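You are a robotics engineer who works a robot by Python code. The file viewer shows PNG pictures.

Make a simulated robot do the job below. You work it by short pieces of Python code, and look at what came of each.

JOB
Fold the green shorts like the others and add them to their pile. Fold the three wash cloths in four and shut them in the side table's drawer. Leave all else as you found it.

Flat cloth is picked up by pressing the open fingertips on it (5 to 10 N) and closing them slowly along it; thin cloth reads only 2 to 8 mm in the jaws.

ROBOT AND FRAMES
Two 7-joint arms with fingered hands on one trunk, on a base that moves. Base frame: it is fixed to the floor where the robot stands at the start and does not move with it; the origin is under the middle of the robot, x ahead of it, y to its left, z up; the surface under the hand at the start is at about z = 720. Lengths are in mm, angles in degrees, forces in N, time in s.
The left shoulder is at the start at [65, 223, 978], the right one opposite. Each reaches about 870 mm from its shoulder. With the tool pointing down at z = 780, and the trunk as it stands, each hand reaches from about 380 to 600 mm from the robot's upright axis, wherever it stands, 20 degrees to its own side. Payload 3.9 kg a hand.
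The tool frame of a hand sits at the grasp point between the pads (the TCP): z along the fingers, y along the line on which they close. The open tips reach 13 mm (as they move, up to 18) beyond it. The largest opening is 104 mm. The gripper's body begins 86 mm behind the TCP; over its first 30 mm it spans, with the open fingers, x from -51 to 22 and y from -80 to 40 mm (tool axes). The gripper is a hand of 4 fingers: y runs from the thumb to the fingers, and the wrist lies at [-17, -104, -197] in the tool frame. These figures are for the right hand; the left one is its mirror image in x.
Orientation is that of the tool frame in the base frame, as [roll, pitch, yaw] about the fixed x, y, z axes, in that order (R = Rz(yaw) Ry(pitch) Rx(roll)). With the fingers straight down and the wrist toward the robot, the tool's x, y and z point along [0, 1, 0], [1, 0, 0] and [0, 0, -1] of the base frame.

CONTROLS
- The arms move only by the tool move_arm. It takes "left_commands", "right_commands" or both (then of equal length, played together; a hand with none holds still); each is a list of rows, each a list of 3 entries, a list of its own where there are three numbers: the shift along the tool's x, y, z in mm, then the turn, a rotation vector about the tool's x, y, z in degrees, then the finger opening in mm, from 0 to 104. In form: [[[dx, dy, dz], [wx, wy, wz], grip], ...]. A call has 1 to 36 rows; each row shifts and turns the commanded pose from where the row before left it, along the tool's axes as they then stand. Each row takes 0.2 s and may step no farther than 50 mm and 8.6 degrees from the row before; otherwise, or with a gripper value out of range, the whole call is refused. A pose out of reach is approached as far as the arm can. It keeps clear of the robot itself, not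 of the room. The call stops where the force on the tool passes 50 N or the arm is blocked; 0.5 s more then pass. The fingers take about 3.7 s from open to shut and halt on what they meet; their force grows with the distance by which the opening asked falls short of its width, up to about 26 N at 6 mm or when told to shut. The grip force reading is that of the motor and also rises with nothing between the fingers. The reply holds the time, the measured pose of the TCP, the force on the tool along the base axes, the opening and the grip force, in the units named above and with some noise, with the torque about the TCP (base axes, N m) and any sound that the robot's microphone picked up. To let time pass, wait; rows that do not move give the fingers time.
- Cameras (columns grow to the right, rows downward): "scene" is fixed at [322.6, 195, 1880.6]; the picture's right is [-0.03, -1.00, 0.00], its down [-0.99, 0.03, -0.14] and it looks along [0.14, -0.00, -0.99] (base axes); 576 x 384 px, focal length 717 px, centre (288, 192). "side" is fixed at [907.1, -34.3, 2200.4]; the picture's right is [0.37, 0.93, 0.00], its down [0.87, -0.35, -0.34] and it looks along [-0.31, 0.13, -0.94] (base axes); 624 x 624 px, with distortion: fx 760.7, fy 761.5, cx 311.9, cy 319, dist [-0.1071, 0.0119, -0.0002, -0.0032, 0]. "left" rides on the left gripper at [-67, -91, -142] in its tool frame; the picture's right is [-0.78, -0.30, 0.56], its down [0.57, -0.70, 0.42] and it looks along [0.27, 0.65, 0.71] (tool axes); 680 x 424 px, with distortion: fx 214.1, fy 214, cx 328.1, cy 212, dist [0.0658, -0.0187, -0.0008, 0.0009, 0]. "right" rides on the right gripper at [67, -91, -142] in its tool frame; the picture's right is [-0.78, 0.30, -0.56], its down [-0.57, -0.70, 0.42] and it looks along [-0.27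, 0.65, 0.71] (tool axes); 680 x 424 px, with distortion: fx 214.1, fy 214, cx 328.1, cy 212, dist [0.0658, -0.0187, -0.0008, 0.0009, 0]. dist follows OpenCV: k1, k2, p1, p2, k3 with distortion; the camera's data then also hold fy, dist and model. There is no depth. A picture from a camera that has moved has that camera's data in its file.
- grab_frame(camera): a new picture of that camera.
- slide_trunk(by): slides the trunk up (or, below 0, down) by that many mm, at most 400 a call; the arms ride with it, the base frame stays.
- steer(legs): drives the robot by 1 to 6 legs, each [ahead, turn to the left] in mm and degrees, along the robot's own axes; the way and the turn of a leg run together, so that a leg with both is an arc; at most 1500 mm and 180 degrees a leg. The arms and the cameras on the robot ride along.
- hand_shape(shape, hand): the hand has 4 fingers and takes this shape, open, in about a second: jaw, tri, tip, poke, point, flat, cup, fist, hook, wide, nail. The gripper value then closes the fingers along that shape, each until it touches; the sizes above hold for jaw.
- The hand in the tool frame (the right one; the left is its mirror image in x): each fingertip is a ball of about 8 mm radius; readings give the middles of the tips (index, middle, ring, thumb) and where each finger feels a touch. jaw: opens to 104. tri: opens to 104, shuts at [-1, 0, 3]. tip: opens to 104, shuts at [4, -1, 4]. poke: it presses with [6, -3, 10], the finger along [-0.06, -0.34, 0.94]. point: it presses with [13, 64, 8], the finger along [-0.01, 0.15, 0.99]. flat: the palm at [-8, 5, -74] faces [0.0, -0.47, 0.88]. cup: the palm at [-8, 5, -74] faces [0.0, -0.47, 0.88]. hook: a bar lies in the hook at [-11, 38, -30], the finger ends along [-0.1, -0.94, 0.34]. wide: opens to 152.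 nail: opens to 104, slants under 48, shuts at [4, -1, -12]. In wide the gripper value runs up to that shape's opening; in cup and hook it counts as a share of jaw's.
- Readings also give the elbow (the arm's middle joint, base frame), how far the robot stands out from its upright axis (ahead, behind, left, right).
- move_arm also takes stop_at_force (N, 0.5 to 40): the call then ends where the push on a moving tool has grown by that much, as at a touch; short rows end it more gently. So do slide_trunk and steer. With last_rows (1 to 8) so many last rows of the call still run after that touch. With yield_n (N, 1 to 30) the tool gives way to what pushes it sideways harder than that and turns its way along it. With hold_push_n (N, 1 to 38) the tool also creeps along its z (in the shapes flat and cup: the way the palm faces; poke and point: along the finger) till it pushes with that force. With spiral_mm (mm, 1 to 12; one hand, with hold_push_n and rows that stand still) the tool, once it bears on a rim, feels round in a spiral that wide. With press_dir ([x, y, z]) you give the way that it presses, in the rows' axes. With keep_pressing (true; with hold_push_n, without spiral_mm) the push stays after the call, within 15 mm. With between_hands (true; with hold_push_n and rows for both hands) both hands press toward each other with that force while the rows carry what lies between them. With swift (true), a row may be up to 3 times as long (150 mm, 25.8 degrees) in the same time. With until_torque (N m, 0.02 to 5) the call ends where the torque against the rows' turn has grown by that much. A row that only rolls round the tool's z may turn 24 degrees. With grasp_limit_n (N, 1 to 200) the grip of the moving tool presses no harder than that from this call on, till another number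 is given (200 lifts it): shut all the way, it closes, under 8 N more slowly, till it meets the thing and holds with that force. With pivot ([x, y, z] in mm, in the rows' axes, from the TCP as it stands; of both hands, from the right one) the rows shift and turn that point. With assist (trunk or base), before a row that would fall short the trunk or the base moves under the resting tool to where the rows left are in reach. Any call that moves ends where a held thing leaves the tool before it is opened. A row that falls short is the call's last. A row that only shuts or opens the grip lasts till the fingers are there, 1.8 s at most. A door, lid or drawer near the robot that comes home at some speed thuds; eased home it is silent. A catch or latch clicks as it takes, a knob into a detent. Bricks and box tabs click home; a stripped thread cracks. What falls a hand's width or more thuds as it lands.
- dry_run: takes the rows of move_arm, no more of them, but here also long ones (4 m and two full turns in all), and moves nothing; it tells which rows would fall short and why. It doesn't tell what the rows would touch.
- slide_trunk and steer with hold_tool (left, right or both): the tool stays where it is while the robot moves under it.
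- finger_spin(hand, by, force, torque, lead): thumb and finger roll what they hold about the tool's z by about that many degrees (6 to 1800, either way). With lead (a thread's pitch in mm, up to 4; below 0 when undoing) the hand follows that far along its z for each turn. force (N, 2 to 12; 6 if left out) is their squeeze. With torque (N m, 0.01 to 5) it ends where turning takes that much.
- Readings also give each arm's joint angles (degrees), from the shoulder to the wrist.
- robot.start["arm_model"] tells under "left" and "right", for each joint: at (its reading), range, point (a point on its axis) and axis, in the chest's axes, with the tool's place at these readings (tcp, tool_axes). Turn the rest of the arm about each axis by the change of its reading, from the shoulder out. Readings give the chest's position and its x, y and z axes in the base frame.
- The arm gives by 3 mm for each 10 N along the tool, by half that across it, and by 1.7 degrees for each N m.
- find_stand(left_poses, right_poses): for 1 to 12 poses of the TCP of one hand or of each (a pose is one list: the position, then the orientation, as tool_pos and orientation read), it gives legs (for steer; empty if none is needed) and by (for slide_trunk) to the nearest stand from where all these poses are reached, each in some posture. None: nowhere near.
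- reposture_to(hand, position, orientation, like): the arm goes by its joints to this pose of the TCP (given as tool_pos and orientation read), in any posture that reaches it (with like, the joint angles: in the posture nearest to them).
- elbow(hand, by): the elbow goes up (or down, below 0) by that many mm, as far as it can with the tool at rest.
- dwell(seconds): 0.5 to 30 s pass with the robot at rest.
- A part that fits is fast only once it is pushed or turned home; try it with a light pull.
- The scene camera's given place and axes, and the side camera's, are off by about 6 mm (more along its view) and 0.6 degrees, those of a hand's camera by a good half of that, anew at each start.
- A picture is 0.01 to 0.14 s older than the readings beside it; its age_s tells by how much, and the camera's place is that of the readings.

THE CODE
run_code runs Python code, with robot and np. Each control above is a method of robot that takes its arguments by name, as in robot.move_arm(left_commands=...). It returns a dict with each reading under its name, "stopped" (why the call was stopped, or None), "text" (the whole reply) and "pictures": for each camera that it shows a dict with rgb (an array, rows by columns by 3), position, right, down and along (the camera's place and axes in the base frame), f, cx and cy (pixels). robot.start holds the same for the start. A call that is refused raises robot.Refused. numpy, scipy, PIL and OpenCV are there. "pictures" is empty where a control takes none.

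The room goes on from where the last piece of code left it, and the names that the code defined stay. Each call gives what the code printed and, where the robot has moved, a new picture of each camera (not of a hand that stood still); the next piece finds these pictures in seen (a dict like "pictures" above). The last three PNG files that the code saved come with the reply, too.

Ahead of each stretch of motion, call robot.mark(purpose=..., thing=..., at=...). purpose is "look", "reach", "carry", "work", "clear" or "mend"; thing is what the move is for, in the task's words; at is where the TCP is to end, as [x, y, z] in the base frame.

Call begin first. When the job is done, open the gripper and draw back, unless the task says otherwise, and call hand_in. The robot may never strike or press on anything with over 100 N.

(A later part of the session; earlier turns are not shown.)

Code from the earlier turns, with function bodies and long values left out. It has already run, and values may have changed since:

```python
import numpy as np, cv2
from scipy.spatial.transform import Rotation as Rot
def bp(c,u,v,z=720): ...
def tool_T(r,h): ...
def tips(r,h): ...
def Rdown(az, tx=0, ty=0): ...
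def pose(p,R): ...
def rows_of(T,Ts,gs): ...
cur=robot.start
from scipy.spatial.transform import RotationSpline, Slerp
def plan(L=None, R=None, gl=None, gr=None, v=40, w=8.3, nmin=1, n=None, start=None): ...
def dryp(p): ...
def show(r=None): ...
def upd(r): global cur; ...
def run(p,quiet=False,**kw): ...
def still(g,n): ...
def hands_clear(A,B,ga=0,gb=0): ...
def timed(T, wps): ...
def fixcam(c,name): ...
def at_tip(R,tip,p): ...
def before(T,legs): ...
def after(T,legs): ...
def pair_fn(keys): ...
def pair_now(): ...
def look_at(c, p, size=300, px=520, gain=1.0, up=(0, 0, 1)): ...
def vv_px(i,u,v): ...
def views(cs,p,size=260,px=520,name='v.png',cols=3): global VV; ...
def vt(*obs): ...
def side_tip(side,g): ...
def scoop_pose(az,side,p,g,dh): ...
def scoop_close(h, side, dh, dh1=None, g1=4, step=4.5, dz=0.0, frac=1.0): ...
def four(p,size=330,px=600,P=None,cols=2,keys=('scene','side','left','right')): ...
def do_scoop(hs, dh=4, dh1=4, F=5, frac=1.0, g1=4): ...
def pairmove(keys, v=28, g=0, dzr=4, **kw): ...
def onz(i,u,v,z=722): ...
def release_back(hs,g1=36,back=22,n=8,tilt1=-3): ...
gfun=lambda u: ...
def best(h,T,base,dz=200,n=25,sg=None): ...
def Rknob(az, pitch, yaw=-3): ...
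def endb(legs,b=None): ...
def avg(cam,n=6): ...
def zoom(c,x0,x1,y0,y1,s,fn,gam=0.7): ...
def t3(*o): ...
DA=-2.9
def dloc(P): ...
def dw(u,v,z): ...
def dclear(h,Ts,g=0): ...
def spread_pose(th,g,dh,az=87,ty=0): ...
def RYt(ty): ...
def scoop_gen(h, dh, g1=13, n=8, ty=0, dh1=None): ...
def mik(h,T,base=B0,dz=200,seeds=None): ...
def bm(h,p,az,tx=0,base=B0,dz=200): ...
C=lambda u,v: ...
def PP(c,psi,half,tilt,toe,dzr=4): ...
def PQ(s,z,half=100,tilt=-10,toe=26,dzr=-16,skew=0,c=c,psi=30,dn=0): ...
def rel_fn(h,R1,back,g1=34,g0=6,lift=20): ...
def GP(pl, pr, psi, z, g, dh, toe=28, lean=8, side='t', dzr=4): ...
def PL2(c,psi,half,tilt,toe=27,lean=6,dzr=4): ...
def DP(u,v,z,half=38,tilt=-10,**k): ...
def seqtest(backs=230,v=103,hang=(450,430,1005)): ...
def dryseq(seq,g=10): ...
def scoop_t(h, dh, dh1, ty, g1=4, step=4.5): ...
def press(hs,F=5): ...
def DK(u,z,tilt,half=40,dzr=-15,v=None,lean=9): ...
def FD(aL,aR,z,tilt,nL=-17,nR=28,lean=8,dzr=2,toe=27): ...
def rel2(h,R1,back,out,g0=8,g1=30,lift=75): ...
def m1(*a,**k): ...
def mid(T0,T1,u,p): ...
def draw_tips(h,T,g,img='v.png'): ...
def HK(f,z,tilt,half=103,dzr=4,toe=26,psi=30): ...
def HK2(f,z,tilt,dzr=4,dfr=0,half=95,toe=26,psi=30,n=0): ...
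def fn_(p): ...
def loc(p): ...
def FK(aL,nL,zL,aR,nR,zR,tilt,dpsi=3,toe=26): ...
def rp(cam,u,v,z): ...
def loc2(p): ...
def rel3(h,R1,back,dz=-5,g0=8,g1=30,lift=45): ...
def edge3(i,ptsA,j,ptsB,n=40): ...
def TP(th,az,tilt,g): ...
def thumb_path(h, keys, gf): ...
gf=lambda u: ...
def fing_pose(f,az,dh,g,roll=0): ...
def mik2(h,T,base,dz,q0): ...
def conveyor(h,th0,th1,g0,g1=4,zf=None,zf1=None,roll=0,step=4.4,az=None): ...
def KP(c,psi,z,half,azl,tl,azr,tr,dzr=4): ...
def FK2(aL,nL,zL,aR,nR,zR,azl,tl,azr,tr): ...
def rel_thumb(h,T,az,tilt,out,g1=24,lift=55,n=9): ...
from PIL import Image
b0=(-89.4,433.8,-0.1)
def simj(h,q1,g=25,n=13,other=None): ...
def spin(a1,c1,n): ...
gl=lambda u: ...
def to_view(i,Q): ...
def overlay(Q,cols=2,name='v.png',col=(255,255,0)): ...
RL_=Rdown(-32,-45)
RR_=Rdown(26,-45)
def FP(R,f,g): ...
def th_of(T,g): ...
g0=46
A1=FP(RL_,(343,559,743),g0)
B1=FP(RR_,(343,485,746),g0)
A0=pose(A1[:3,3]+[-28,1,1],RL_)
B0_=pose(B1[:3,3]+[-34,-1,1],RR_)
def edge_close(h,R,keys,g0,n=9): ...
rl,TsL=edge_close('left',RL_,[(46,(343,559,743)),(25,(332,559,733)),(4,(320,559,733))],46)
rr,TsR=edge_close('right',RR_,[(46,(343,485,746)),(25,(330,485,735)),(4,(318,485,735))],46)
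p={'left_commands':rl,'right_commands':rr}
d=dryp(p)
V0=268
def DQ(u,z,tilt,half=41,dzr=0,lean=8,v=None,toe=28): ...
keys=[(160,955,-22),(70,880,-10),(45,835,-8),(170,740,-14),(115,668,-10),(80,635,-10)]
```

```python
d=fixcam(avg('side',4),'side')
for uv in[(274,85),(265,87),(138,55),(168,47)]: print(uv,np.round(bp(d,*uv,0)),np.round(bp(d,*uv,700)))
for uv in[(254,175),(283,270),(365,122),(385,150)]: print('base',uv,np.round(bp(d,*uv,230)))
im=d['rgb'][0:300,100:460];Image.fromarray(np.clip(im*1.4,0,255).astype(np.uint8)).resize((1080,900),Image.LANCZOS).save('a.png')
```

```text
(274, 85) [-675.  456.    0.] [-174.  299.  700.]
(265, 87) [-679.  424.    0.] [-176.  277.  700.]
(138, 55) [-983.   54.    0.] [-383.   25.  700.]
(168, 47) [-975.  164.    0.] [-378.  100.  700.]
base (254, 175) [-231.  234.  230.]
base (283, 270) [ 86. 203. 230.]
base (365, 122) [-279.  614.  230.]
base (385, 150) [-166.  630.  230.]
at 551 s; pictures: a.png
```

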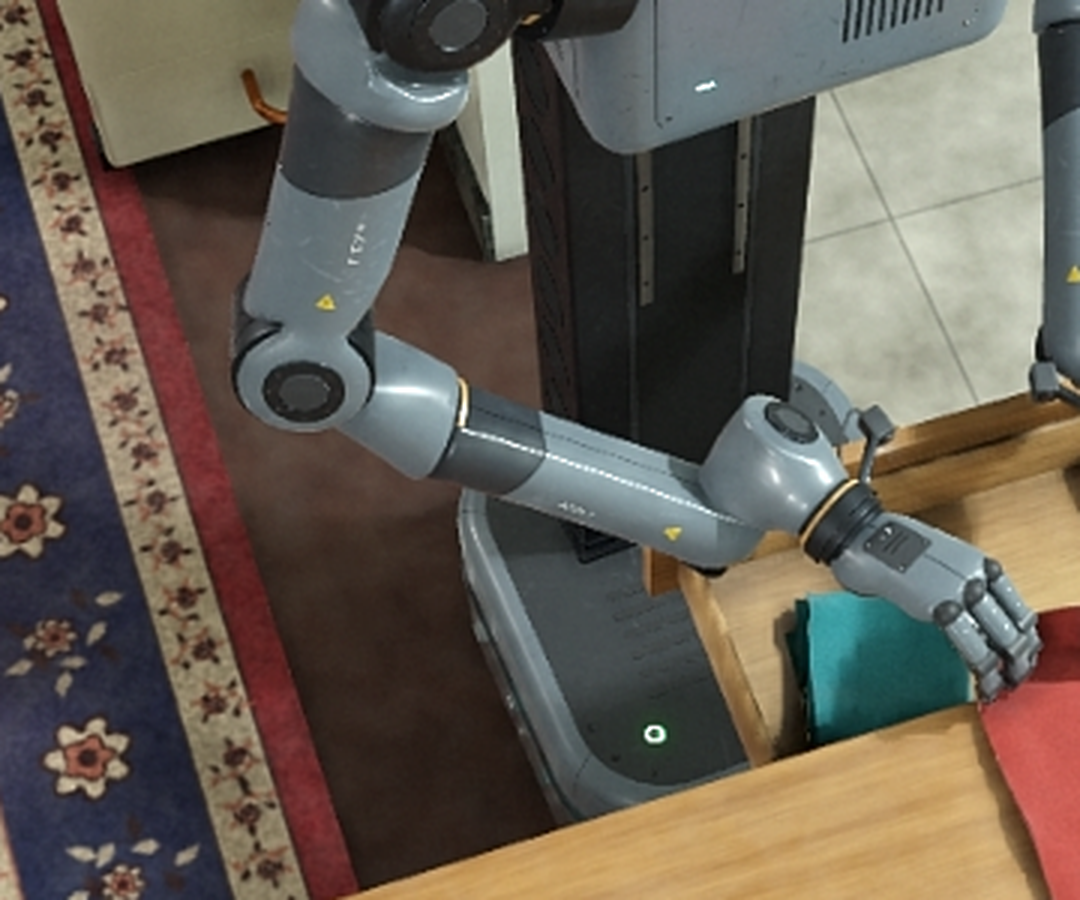

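```python
legs=[(-140,10)]
A,B=DQ(165,968,-20,half=41)
A_,B_=before(A,legs),before(B,legs);print(A_[:3,3].round(),B_[:3,3].round(),m1('left',A_,b0,226),m1('right',B_,b0,226))
TA,TB=tool_T(cur,'left'),tool_T(cur,'right')
def blend(T0,T1,u,p):
    return pose(p,Slerp([0,1],Rot.from_matrix([T0[:3,:3],T1[:3,:3]]))(u).as_matrix())
def liftf(T0,T1):
    d=T1[:3,3]-T0[:3,3]
    return lambda u:blend(T0,T1,float(np.clip(u,0,1)),T0[:3,3]+d*np.array([u**1.6,u**1.6,1-(1-min(u,1))**1.25]))
f,g=liftf(TA,A_),liftf(TB,B_)
print([(round(np.linalg.norm(f(u)[:3,3]-g(u)[:3,3])),round(hands_clear(f(u),g(u),10,10))) for u in np.linspace(0,1,6)])
p=plan(L=f,R=g,gl=0,gr=0,n=13);d=dryp(p);print(d)
if 'every' in d[1]:
    robot.mark(purpose='carry',thing='red wash cloth',at=A[:3,3].round().tolist())
    run(p)
    P=four((A_[:3,3]+B_[:3,3])/2-[0,0,110],size=400,px=600)
```

```text
[447. 556. 968.] [429. 476. 968.] 17 26
[(84, 39), (83, 38), (83, 35), (83, 29), (82, 24), (82, 20)]
(13, 'every row is in reach')
t 554.2 stopped None base [-89.4, 433.8, -0.1] chest z 1205.8
l [446.8, 556.6, 967.7] az -42 z [0.24, -0.19, -0.95] F [0.5, -0.4, -0.4] open 5.8 gf 25.9 q [40, 82, -61, 130, 37, -26, 43] el [98, 926, 1185]
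r [428.8, 477.1, 967.9] az 17 z [0.3, 0.06, -0.95] F [0.8, 0.5, -1.4] open 9.1 gf 25.9 q [23, 14, -50, 118, -12, -81, 44] el [117, 172, 950]
   left joints allow a turn about the tool's z of : [10.0, -60.0]
   right joints allow a turn about the tool's z of : [40.0, -250.0]
at 555 s; pictures: scene, right, left, side, v.png
```

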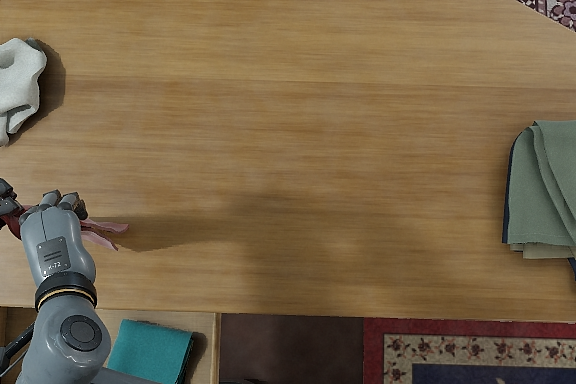

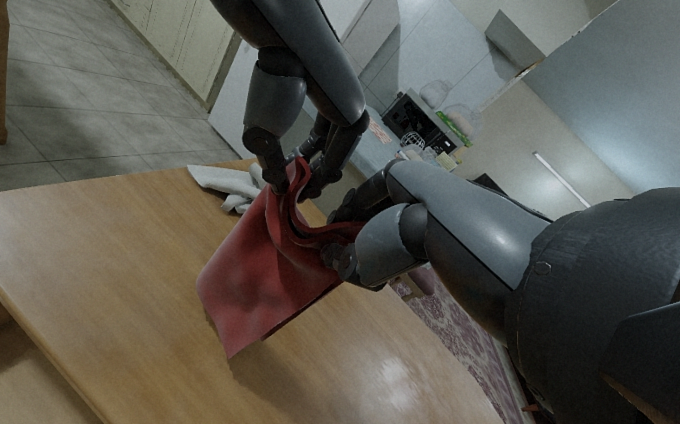

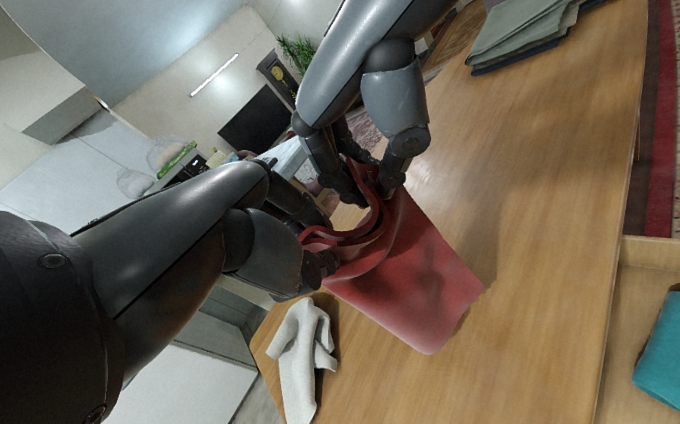

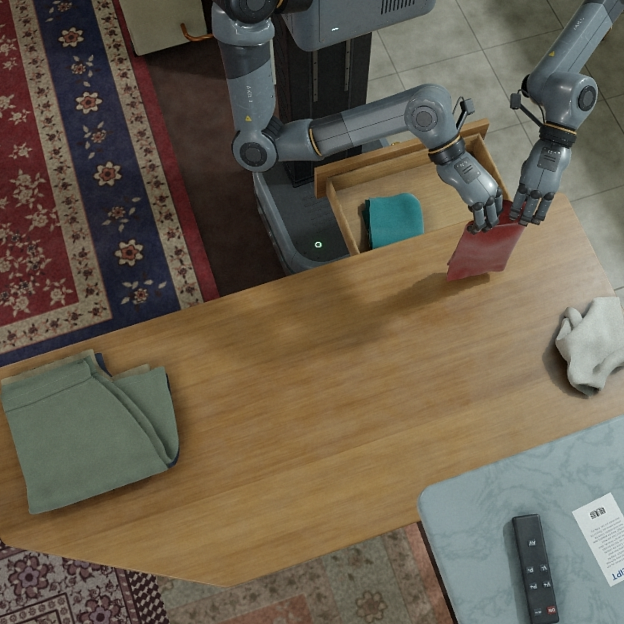

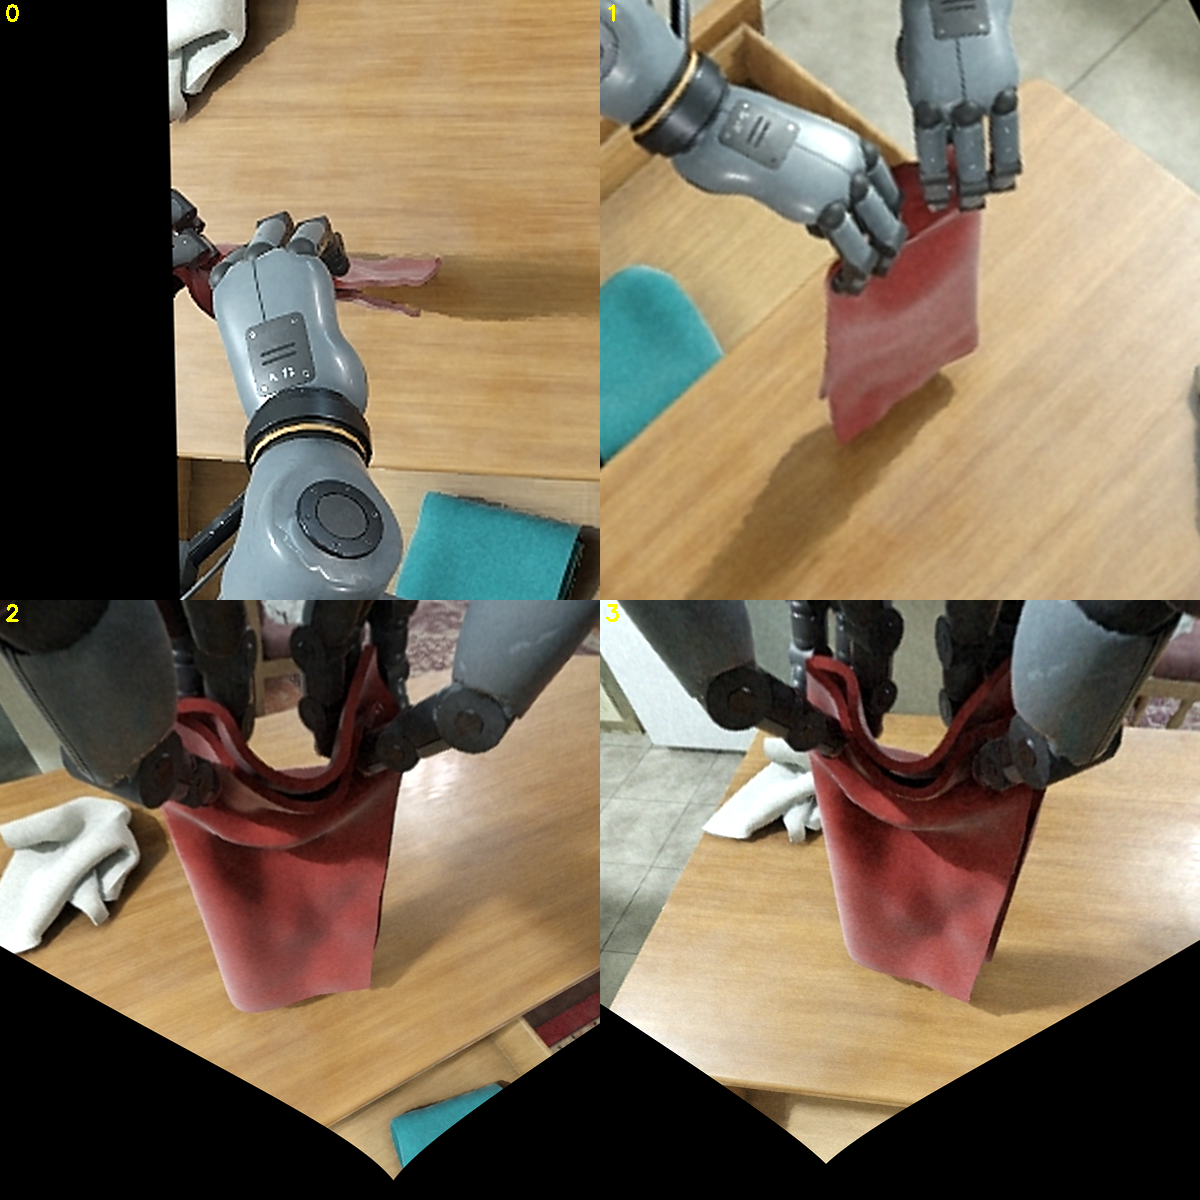

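```python
WP1={k:avg(k,4) for k in('left','right','side','scene')}
print('lowR near',vt((2,371,989),(3,972,1001)),vt((1,820,399),(3,972,1001)),vt((0,419,313),(1,820,399)))
print('lowR far',vt((0,438,268),(1,842,444)),vt((1,842,444),(3,991,961)))
print('lowL',vt((2,245,1010),(3,856,963)),vt((1,976,348),(2,245,1010)))
robot.mark(purpose='carry',thing='red wash cloth',at=A[:3,3].round().tolist())
r=robot.steer(legs=[[-140,10]]);upd(r);show()
c=(tool_T(cur,'left')[:3,3]+tool_T(cur,'right')[:3,3])/2;print(dloc(tool_T(cur,'left')[:3,3]),dloc(tool_T(cur,'right')[:3,3]))
P=four(c-[0,0,200],size=460,px=600)
```

```text
lowR near (array([409. , 456.6, 729.9]), array([11.6, 11.6])) (array([410.1, 458. , 760. ]), array([2.9, 2.9])) (array([430.5, 443.5, 814.4]), array([1.8, 1.8]))
lowR far (array([461.4, 430.9, 807.3]), array([2.5, 2.5])) (array([445.5, 440.3, 763.7]), array([3.1, 3.1]))
lowL (array([457.8, 567. , 699.4]), array([9.6, 9.6])) (array([450.3, 577.4, 706.5]), array([7.3, 7.3]))
t 559.6 stopped None base [-232.4, 421.9, 9.9] chest z 1205.8
l [281.3, 635.9, 966.5] az -32 z [0.27, -0.14, -0.95] F [0.4, 0.0, -0.3] open 5.8 gf 26.3 q [40, 82, -61, 130, 36, -26, 43] el [-127, 940, 1185]
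r [276.8, 554.3, 967.0] az 27 z [0.28, 0.11, -0.95] F [0.8, 0.5, -1.1] open 5.4 gf 25.8 q [23, 14, -50, 118, -12, -81, 44] el [21, 200, 950]
[168.  309.5 966.5] [167.6 227.8 967. ]
at 560 s; pictures: scene, right, left, side, v.png
```

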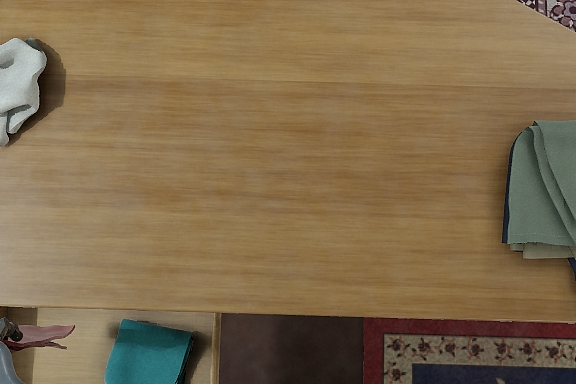

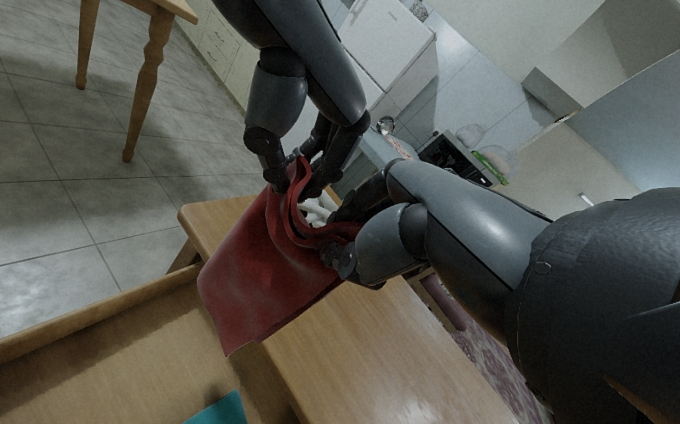

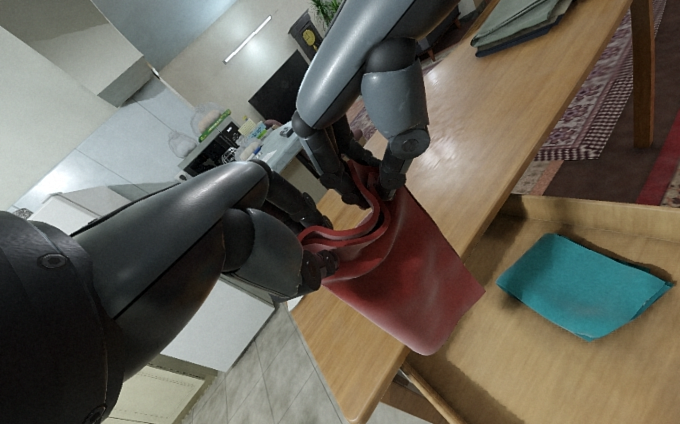

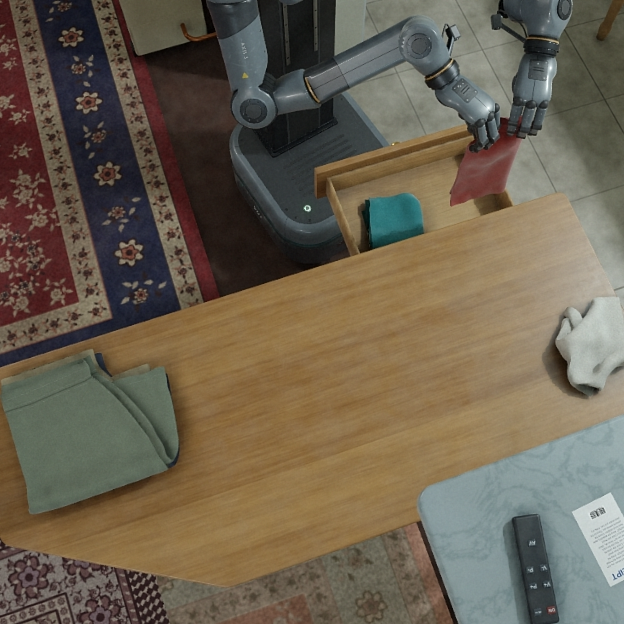

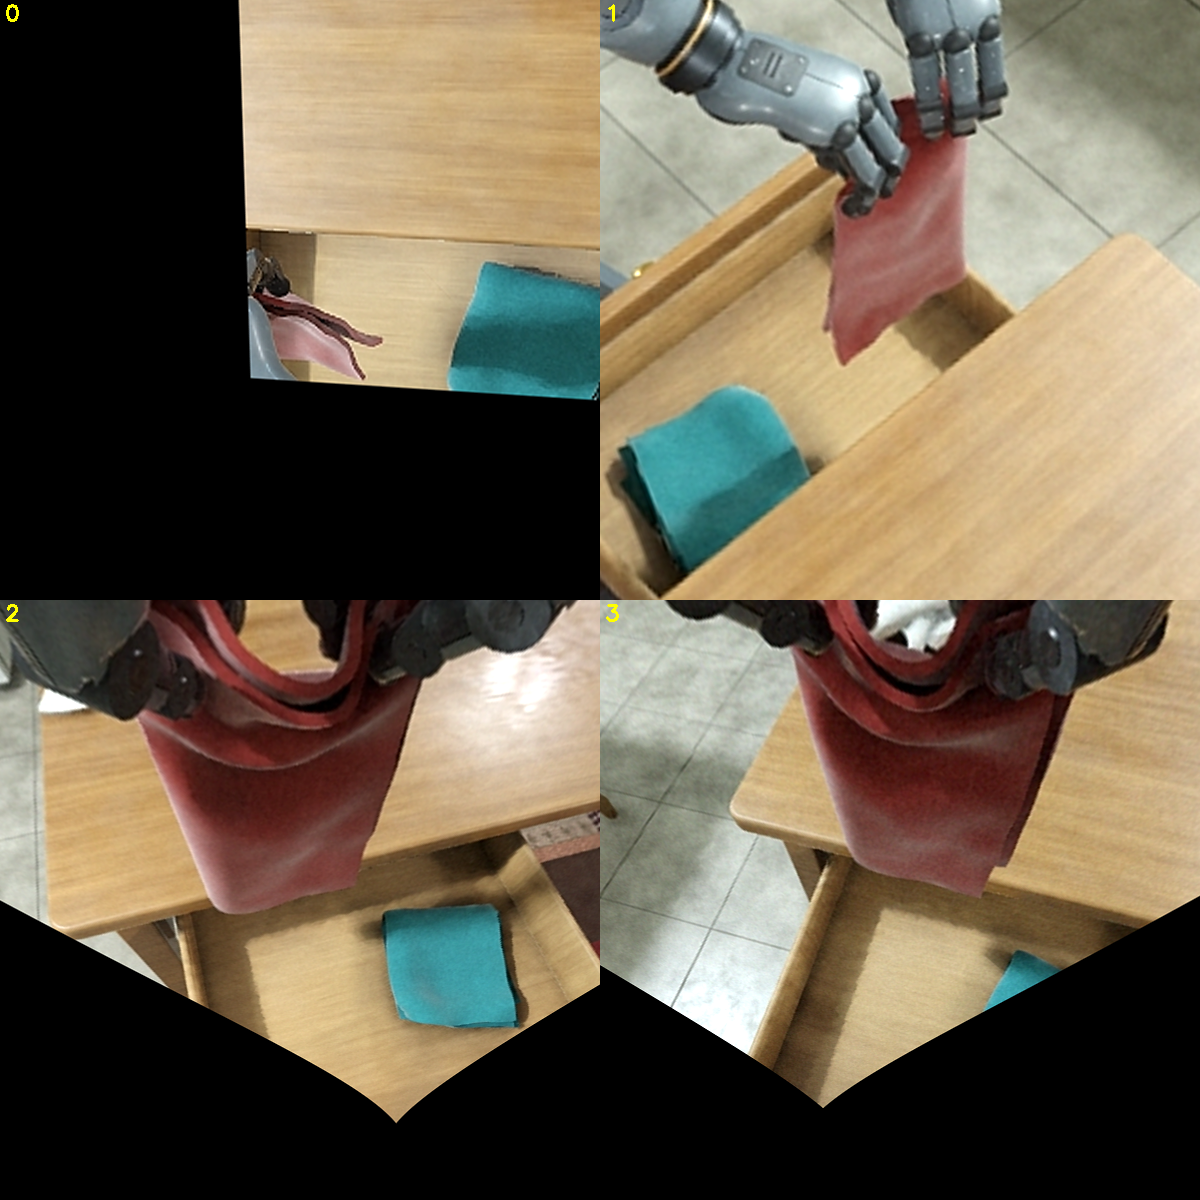

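```python
for nm,o in {'near':((0,363,378),(1,826,330)),'near2':((0,363,378),(3,979,897)),'near3':((0,363,378),(2,354,885)),'far':((0,381,342),(1,843,365)),'far2':((0,381,342),(3,1007,866)),'L':((1,965,277),(2,222,912)),'L2':((1,965,277),(3,862,866))}.items():
    q,e=vt(*o);print(nm,dloc(q).round(),e)
print('teal',[dloc(onz(2,*uv,606)).round() for uv in[(385,910),(398,1018),(517,1024),(497,907)]])
print('lwall floor',[dloc(onz(2,*uv,598)).round() for uv in[(205,915),(212,1005)]])
keys=[(0.30,(88,905,-12)),(0.47,(48,845,-8)),(0.58,(56,815,-9)),(0.78,(112,772,-13)),(1,(168,738,-16))]
def pairpath(keys,fn):
    return timed(tool_T(cur,'left'),[(u,fn(*k)[0]) for u,k in keys]),timed(tool_T(cur,'right'),[(u,fn(*k)[1]) for u,k in keys])
f,g=pairpath(keys,DQ);p=plan(L=f,R=g,gl=0,gr=0,n=22);print(dryp(p),dclear('left',[f(u) for u in np.linspace(0,1,20)],10))
```

```text
near [ 99. 249. 660.] [0.7 0.7]
near2 [130. 203. 855.] [15.6 15.6]
near3 [132. 220. 806.] [22.9 22.9]
far [130. 238. 653.] [2. 2.]
far2 [155. 191. 852.] [15. 15.]
L [181. 328. 753.] [1.5 1.5]
L2 [188. 311. 772.] [6.1 6.1]
teal [array([206., 155., 606.]), array([ 87., 187., 606.]), array([ 47.,  72., 606.]), array([174.,  29., 606.])]
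lwall floor [array([261., 357., 598.]), array([155., 370., 598.])]
(22, 'every row is in reach') {'top': 18, 'rwall': 294, 'lwall': 74, 'front': 129, 'panel': 111}
at 564 s; pictures: scene, side
```

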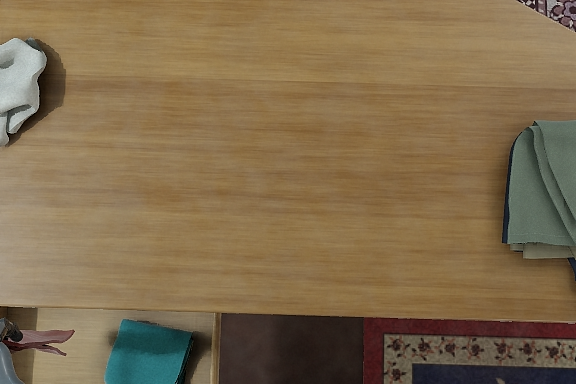

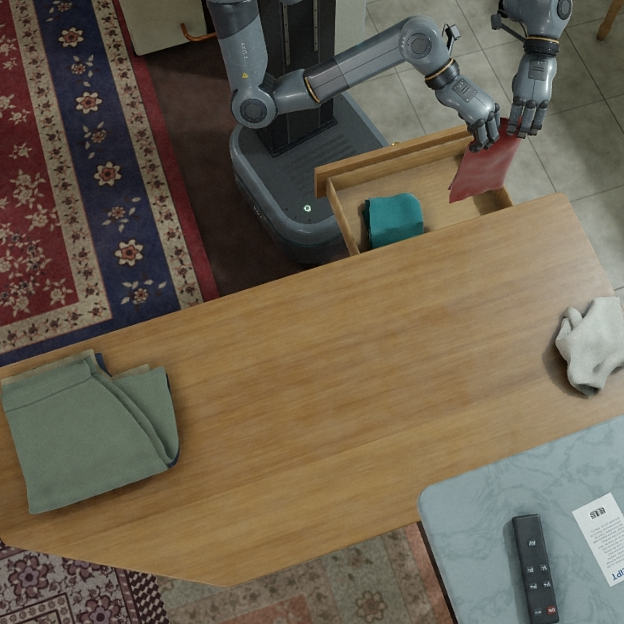

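```python
f,g=pairpath([(0.55,(95,912,-13)),(1,(56,848,-9))],DQ);p=plan(L=f,R=g,gl=0,gr=0,n=12);d=dryp(p);print(d)
if 'every' in d[1]:
    robot.mark(purpose='carry',thing='red wash cloth',at=f(1)[:3,3].round().tolist())
    run(p)
    P=four(dw(60,268,660),size=400,px=600,keys=('side','left','right'),cols=3)
```

```text
(12, 'every row is in reach')
t 566.8 stopped None base [-232.3, 421.9, 9.9] chest z 1205.4
l [168.6, 641.8, 848.8] az -31 z [0.09, -0.13, -0.99] F [0.2, -0.7, 0.0] open 5.6 gf 26.8 q [20, 83, -63, 134, 22, -24, 47] el [-180, 943, 1159]
r [165.4, 559.8, 847.9] az 25 z [0.1, 0.12, -0.99] F [0.6, 0.8, -0.4] open 5.1 gf 26.1 q [8, 16, -63, 118, -20, -76, 54] el [-59, 172, 924]
   left joints allow a turn about the tool's z of : [20.0, -50.0]
   right joints allow a turn about the tool's z of : [40.0, -280.0]
at 567 s; pictures: scene, right, left, side, v.png
```

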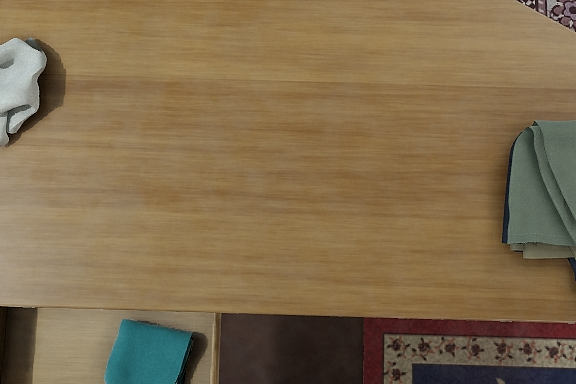

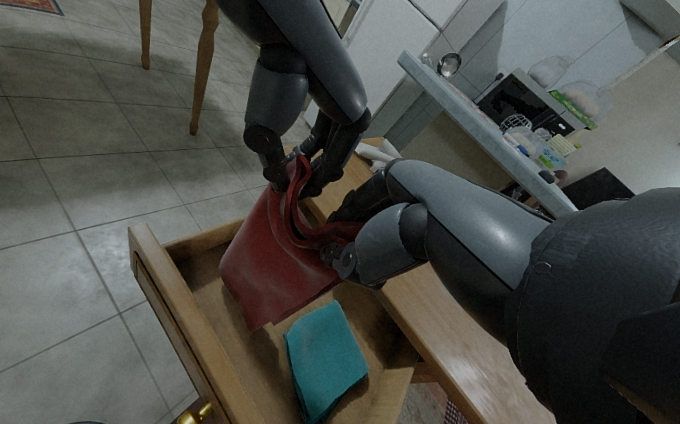

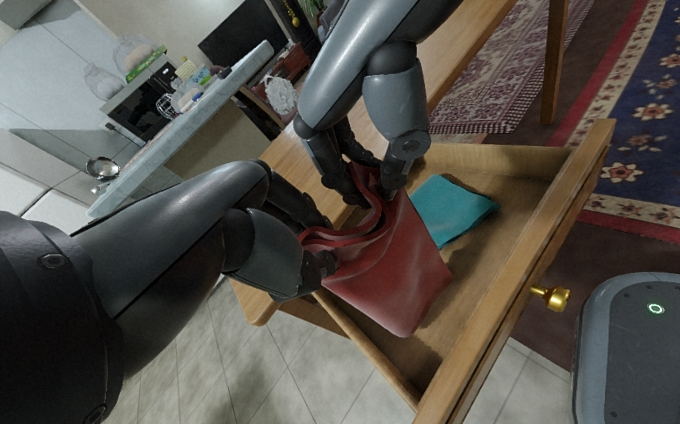

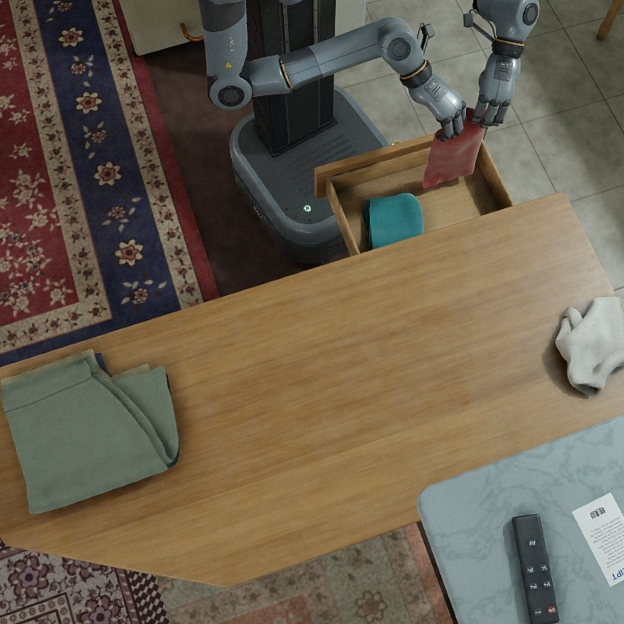

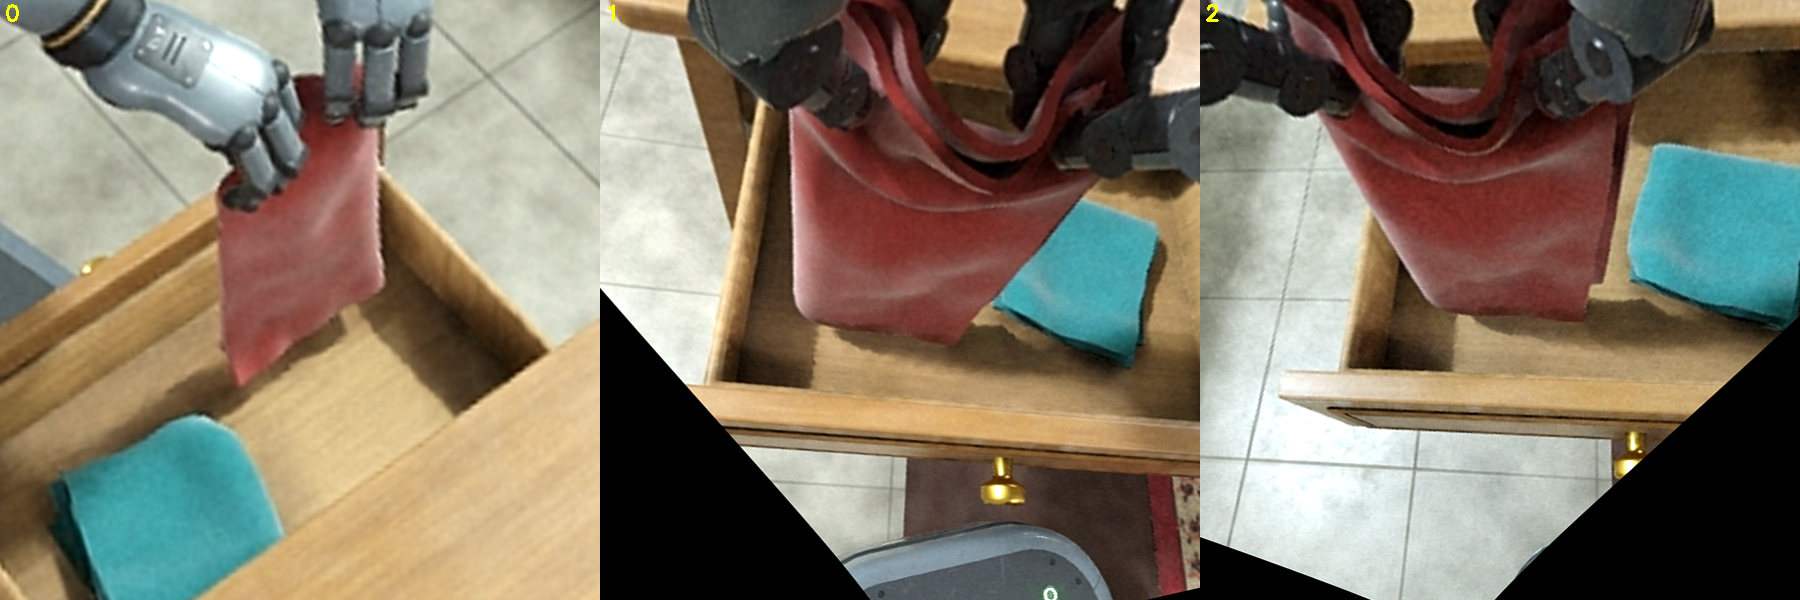

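```python
f,g=pairpath([(0.2,(58,828,-9)),(0.4,(80,808,-11)),(0.68,(122,775,-14)),(1,(168,736,-16))],DQ);p=plan(L=f,R=g,gl=0,gr=0,n=14);d=dryp(p);print(d)
if 'every' in d[1]:
    robot.mark(purpose='work',thing='red wash cloth',at=f(1)[:3,3].round().tolist())
    run(p)
    P=four(dw(110,268,640),size=360,px=600,keys=('side','left','right'),cols=3)
```

```text
(14, 'every row is in reach')
t 571.2 stopped None base [-232.3, 421.9, 9.9] chest z 1205.9
l [281.4, 635.8, 735.8] az -32 z [0.2, -0.13, -0.97] F [0.2, 0.0, -0.3] open 5.6 gf 26.5 q [25, 55, -66, 98, 16, -14, 39] el [-116, 885, 1044]
r [276.9, 553.2, 736.1] az 26 z [0.21, 0.11, -0.97] F [0.4, 0.5, -0.7] open 5.1 gf 26.0 q [14, 16, -58, 89, -23, -49, 62] el [-25, 179, 933]
   left joints allow a turn about the tool's z of : [310.0, -50.0]
   right joints allow a turn about the tool's z of : [40.0, -220.0]
at 571 s; pictures: scene, right, left, side, v.png
```

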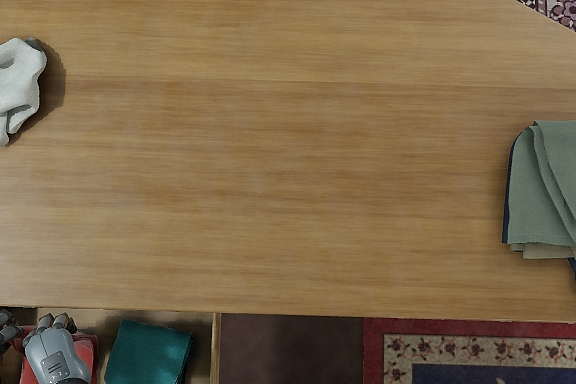

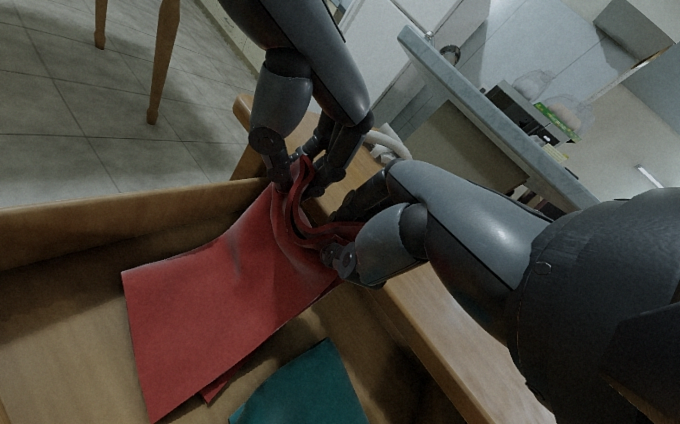

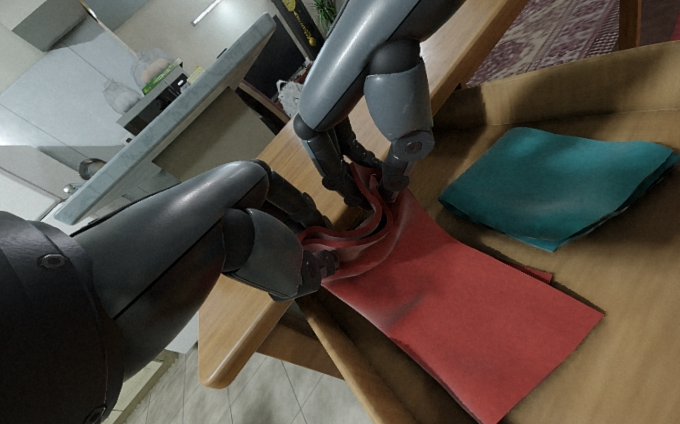

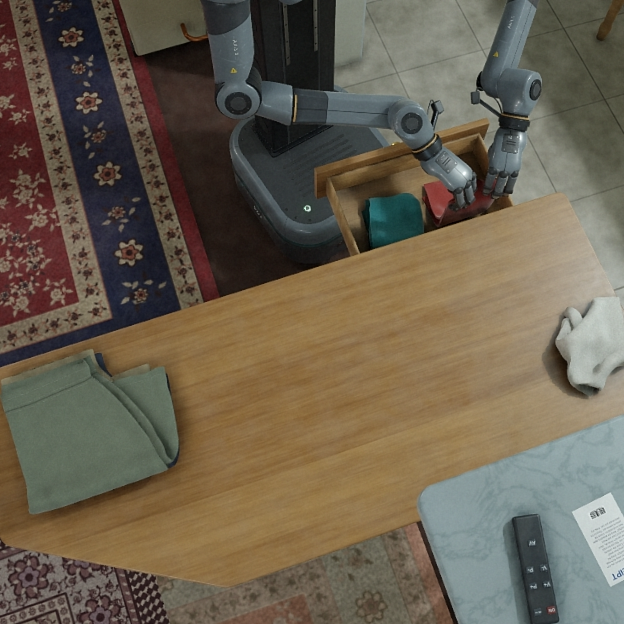

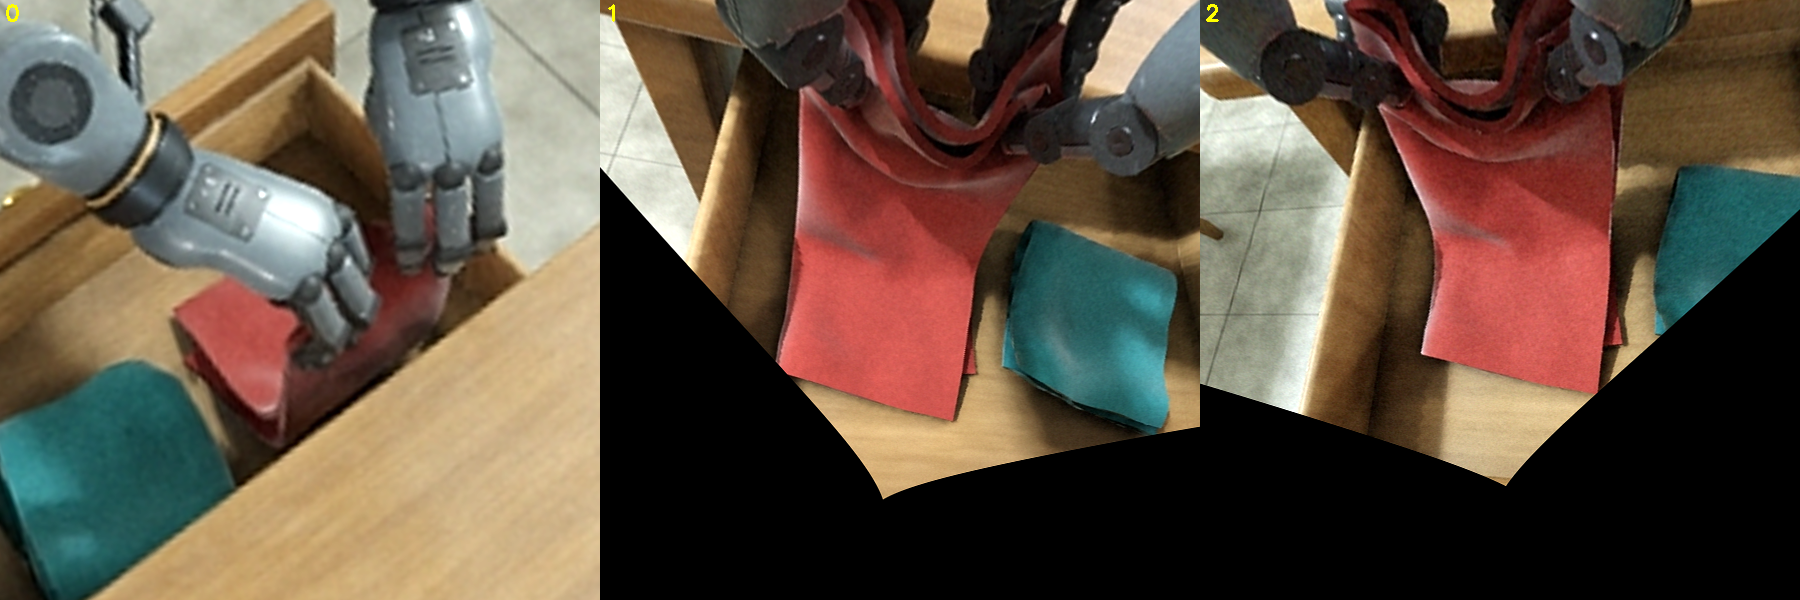

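```python
P={k:avg(k,5) for k in('scene','side','left','right')}
four(dw(115,212,612),size=220,px=600,P=P)
```

```text
at 571 s; pictures: v.png
```

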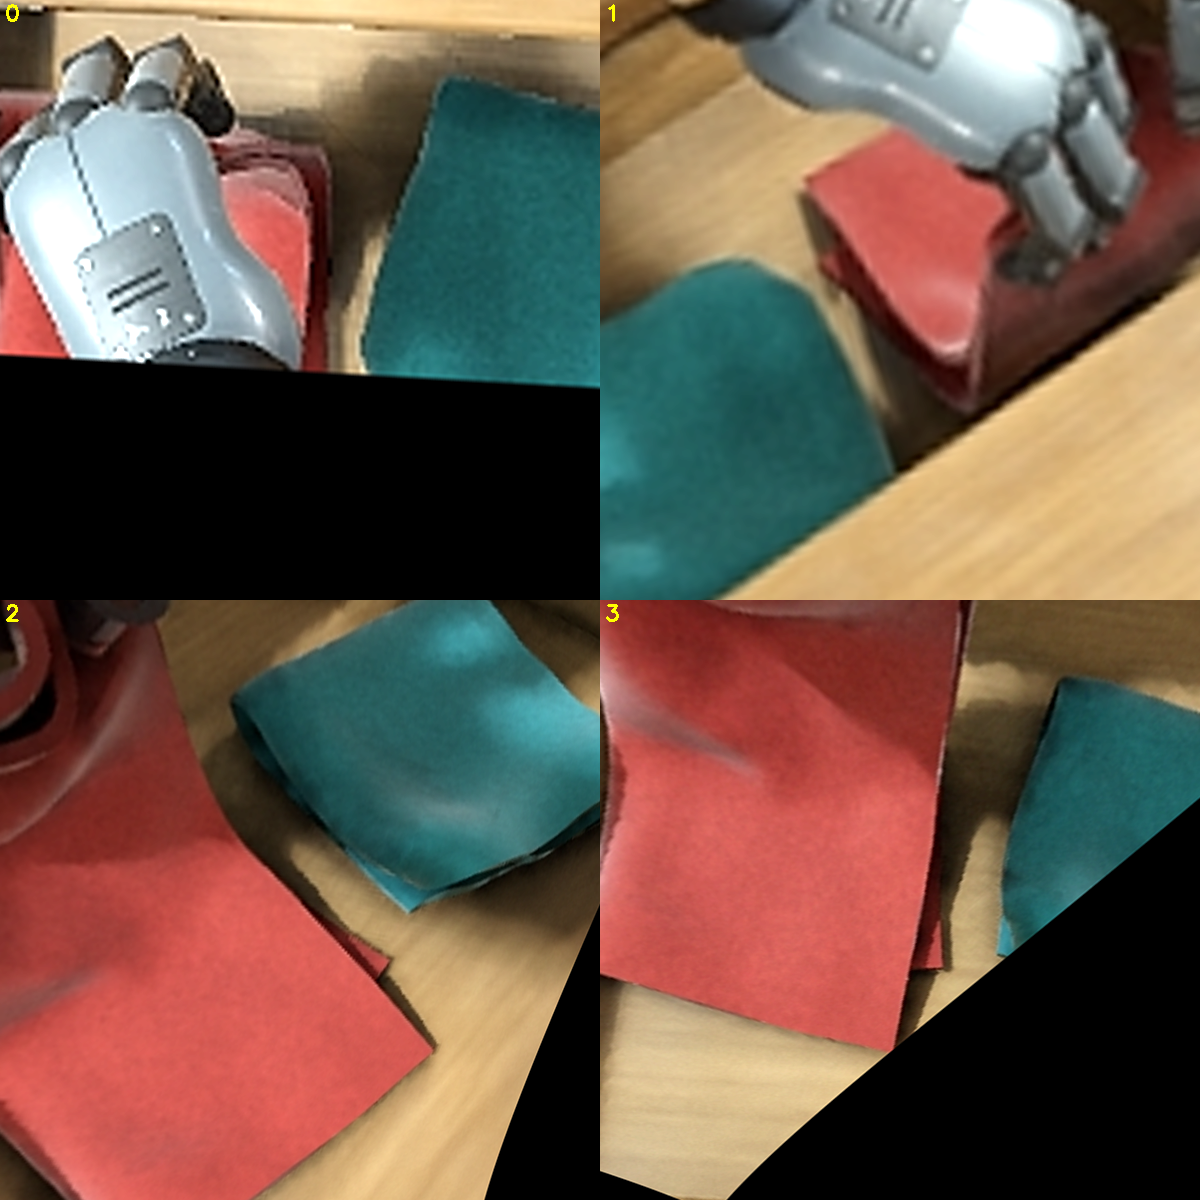

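```python
print('inner R',dloc(onz(2,434,1049,610)).round(),dloc(onz(3,893,1049,610)).round(),dloc(onz(1,806,180,610)).round(),dloc(vt((1,806,180),(3,893,1049))[0]).round())
print('outer R',dloc(onz(2,390,960,603)).round(),dloc(onz(3,943,967,603)).round(),dloc(onz(1,819,262,603)).round())
four(dw(90,320,612),size=220,px=600,P=P,keys=('left','right'))
Image.open('v.png').save('a.png');VVa=list(VV)
c=(tool_T(cur,'left')[:3,3]+tool_T(cur,'right')[:3,3])/2
four(c,size=170,px=600,P=P,keys=('left','right'))
```

```text
inner R [ 45. 224. 610.] [ 61. 212. 610.] [ 52. 216. 610.] [ 59. 212. 624.]
outer R [ 77. 205. 603.] [ 93. 194. 603.] [ 80. 201. 603.]
at 571 s; pictures: a.png, v.png
```

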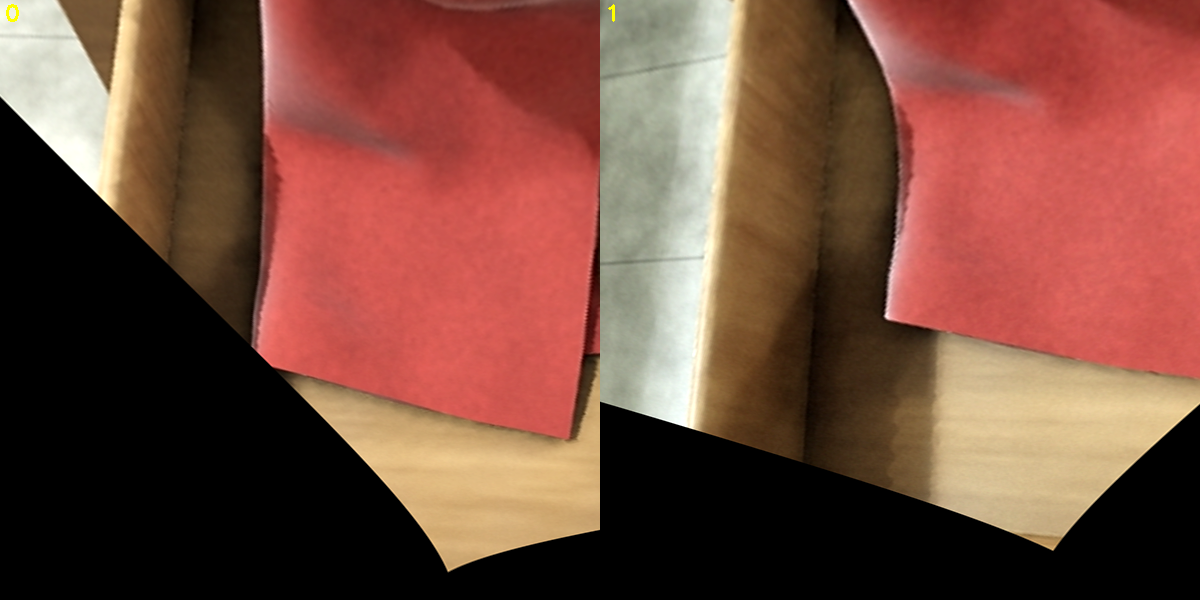

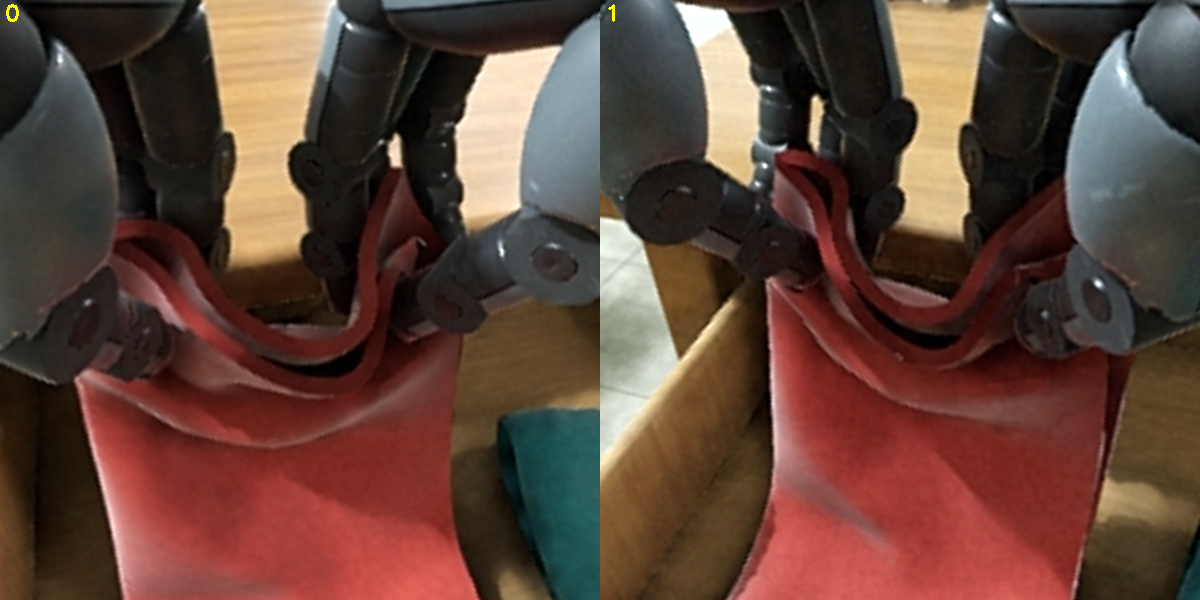

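```python
VVb=list(VV);VV=VVa
print('L cam: left corner',dloc(onz(0,256,362,612)).round(),'right',dloc(onz(0,570,438,612)).round(),'left side',dloc(onz(0,270,200,612)).round())
print('R cam: left corner',dloc(onz(1,886,318,612)).round(),'left side',dloc(onz(1,897,160,612)).round())
print('wall L',dloc(onz(0,168,258,598)).round(),dloc(onz(1,806,450,598)).round(),dloc(onz(1,820,200,598)).round())
VV=VVb
print('R pinch: outer corner',dloc(onz(0,395,168,765)).round(),'inner',dloc(onz(0,418,240,750)).round(),dloc(tool_T(cur,'right')[:3,3]).round(),dloc(tool_T(cur,'left')[:3,3]).round())
```

```text
L cam: left corner [ 66. 335. 612.] right [ 45. 225. 612.] left side [129. 333. 612.]
R cam: left corner [ 83. 325. 612.] left side [146. 324. 612.]
wall L [109. 374. 598.] [ 35. 361. 598.] [138. 364. 598.]
R pinch: outer corner [183. 235. 765.] inner [168. 234. 750.] [168. 227. 736.] [168. 309. 736.]
at 571 s; pictures: none, as the robot has not moved
```

```python
def DF(uL,uR,z,tilt,vL=310,vR=228,lean=8,dzr=1,toe=28):
    a,b=PL2((0,0,0),DA,0,tilt,toe=toe,lean=lean)
    a[:3,3]=dw(uL,vL,z);b[:3,3]=dw(uR,vR,z+dzr);return a,b
for t in(-14,-18,-22,-26):
    A,B=DF(95,99,632,t);print(t,dclear('left',A,10),dclear('right',B,10),round(hands_clear(A,B,24,24)))
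keys=[(0.35,(138,140,712,-18)),(0.7,(110,113,680,-21)),(1,(97,100,648,-21))]
f,g=pairpath(keys,DF);p=plan(L=f,R=g,gl=0,gr=0,n=11);d=dryp(p);print(d)
```

```text
-14 {'top': 71, 'rwall': 279, 'lwall': 23, 'front': 32, 'panel': 27} {'top': 67, 'rwall': 134, 'lwall': 112, 'front': 36, 'panel': 30} 16
-18 {'top': 74, 'rwall': 279, 'lwall': 20, 'front': 26, 'panel': 19} {'top': 70, 'rwall': 129, 'lwall': 112, 'front': 30, 'panel': 21} 16
-22 {'top': 77, 'rwall': 279, 'lwall': 17, 'front': 20, 'panel': 11} {'top': 73, 'rwall': 125, 'lwall': 112, 'front': 24, 'panel': 13} 16
-26 {'top': 80, 'rwall': 279, 'lwall': 15, 'front': 14, 'panel': 3} {'top': 76, 'rwall': 122, 'lwall': 112, 'front': 18, 'panel': 4} 16
(11, 'every row is in reach')
at 571 s; pictures: scene, side
```

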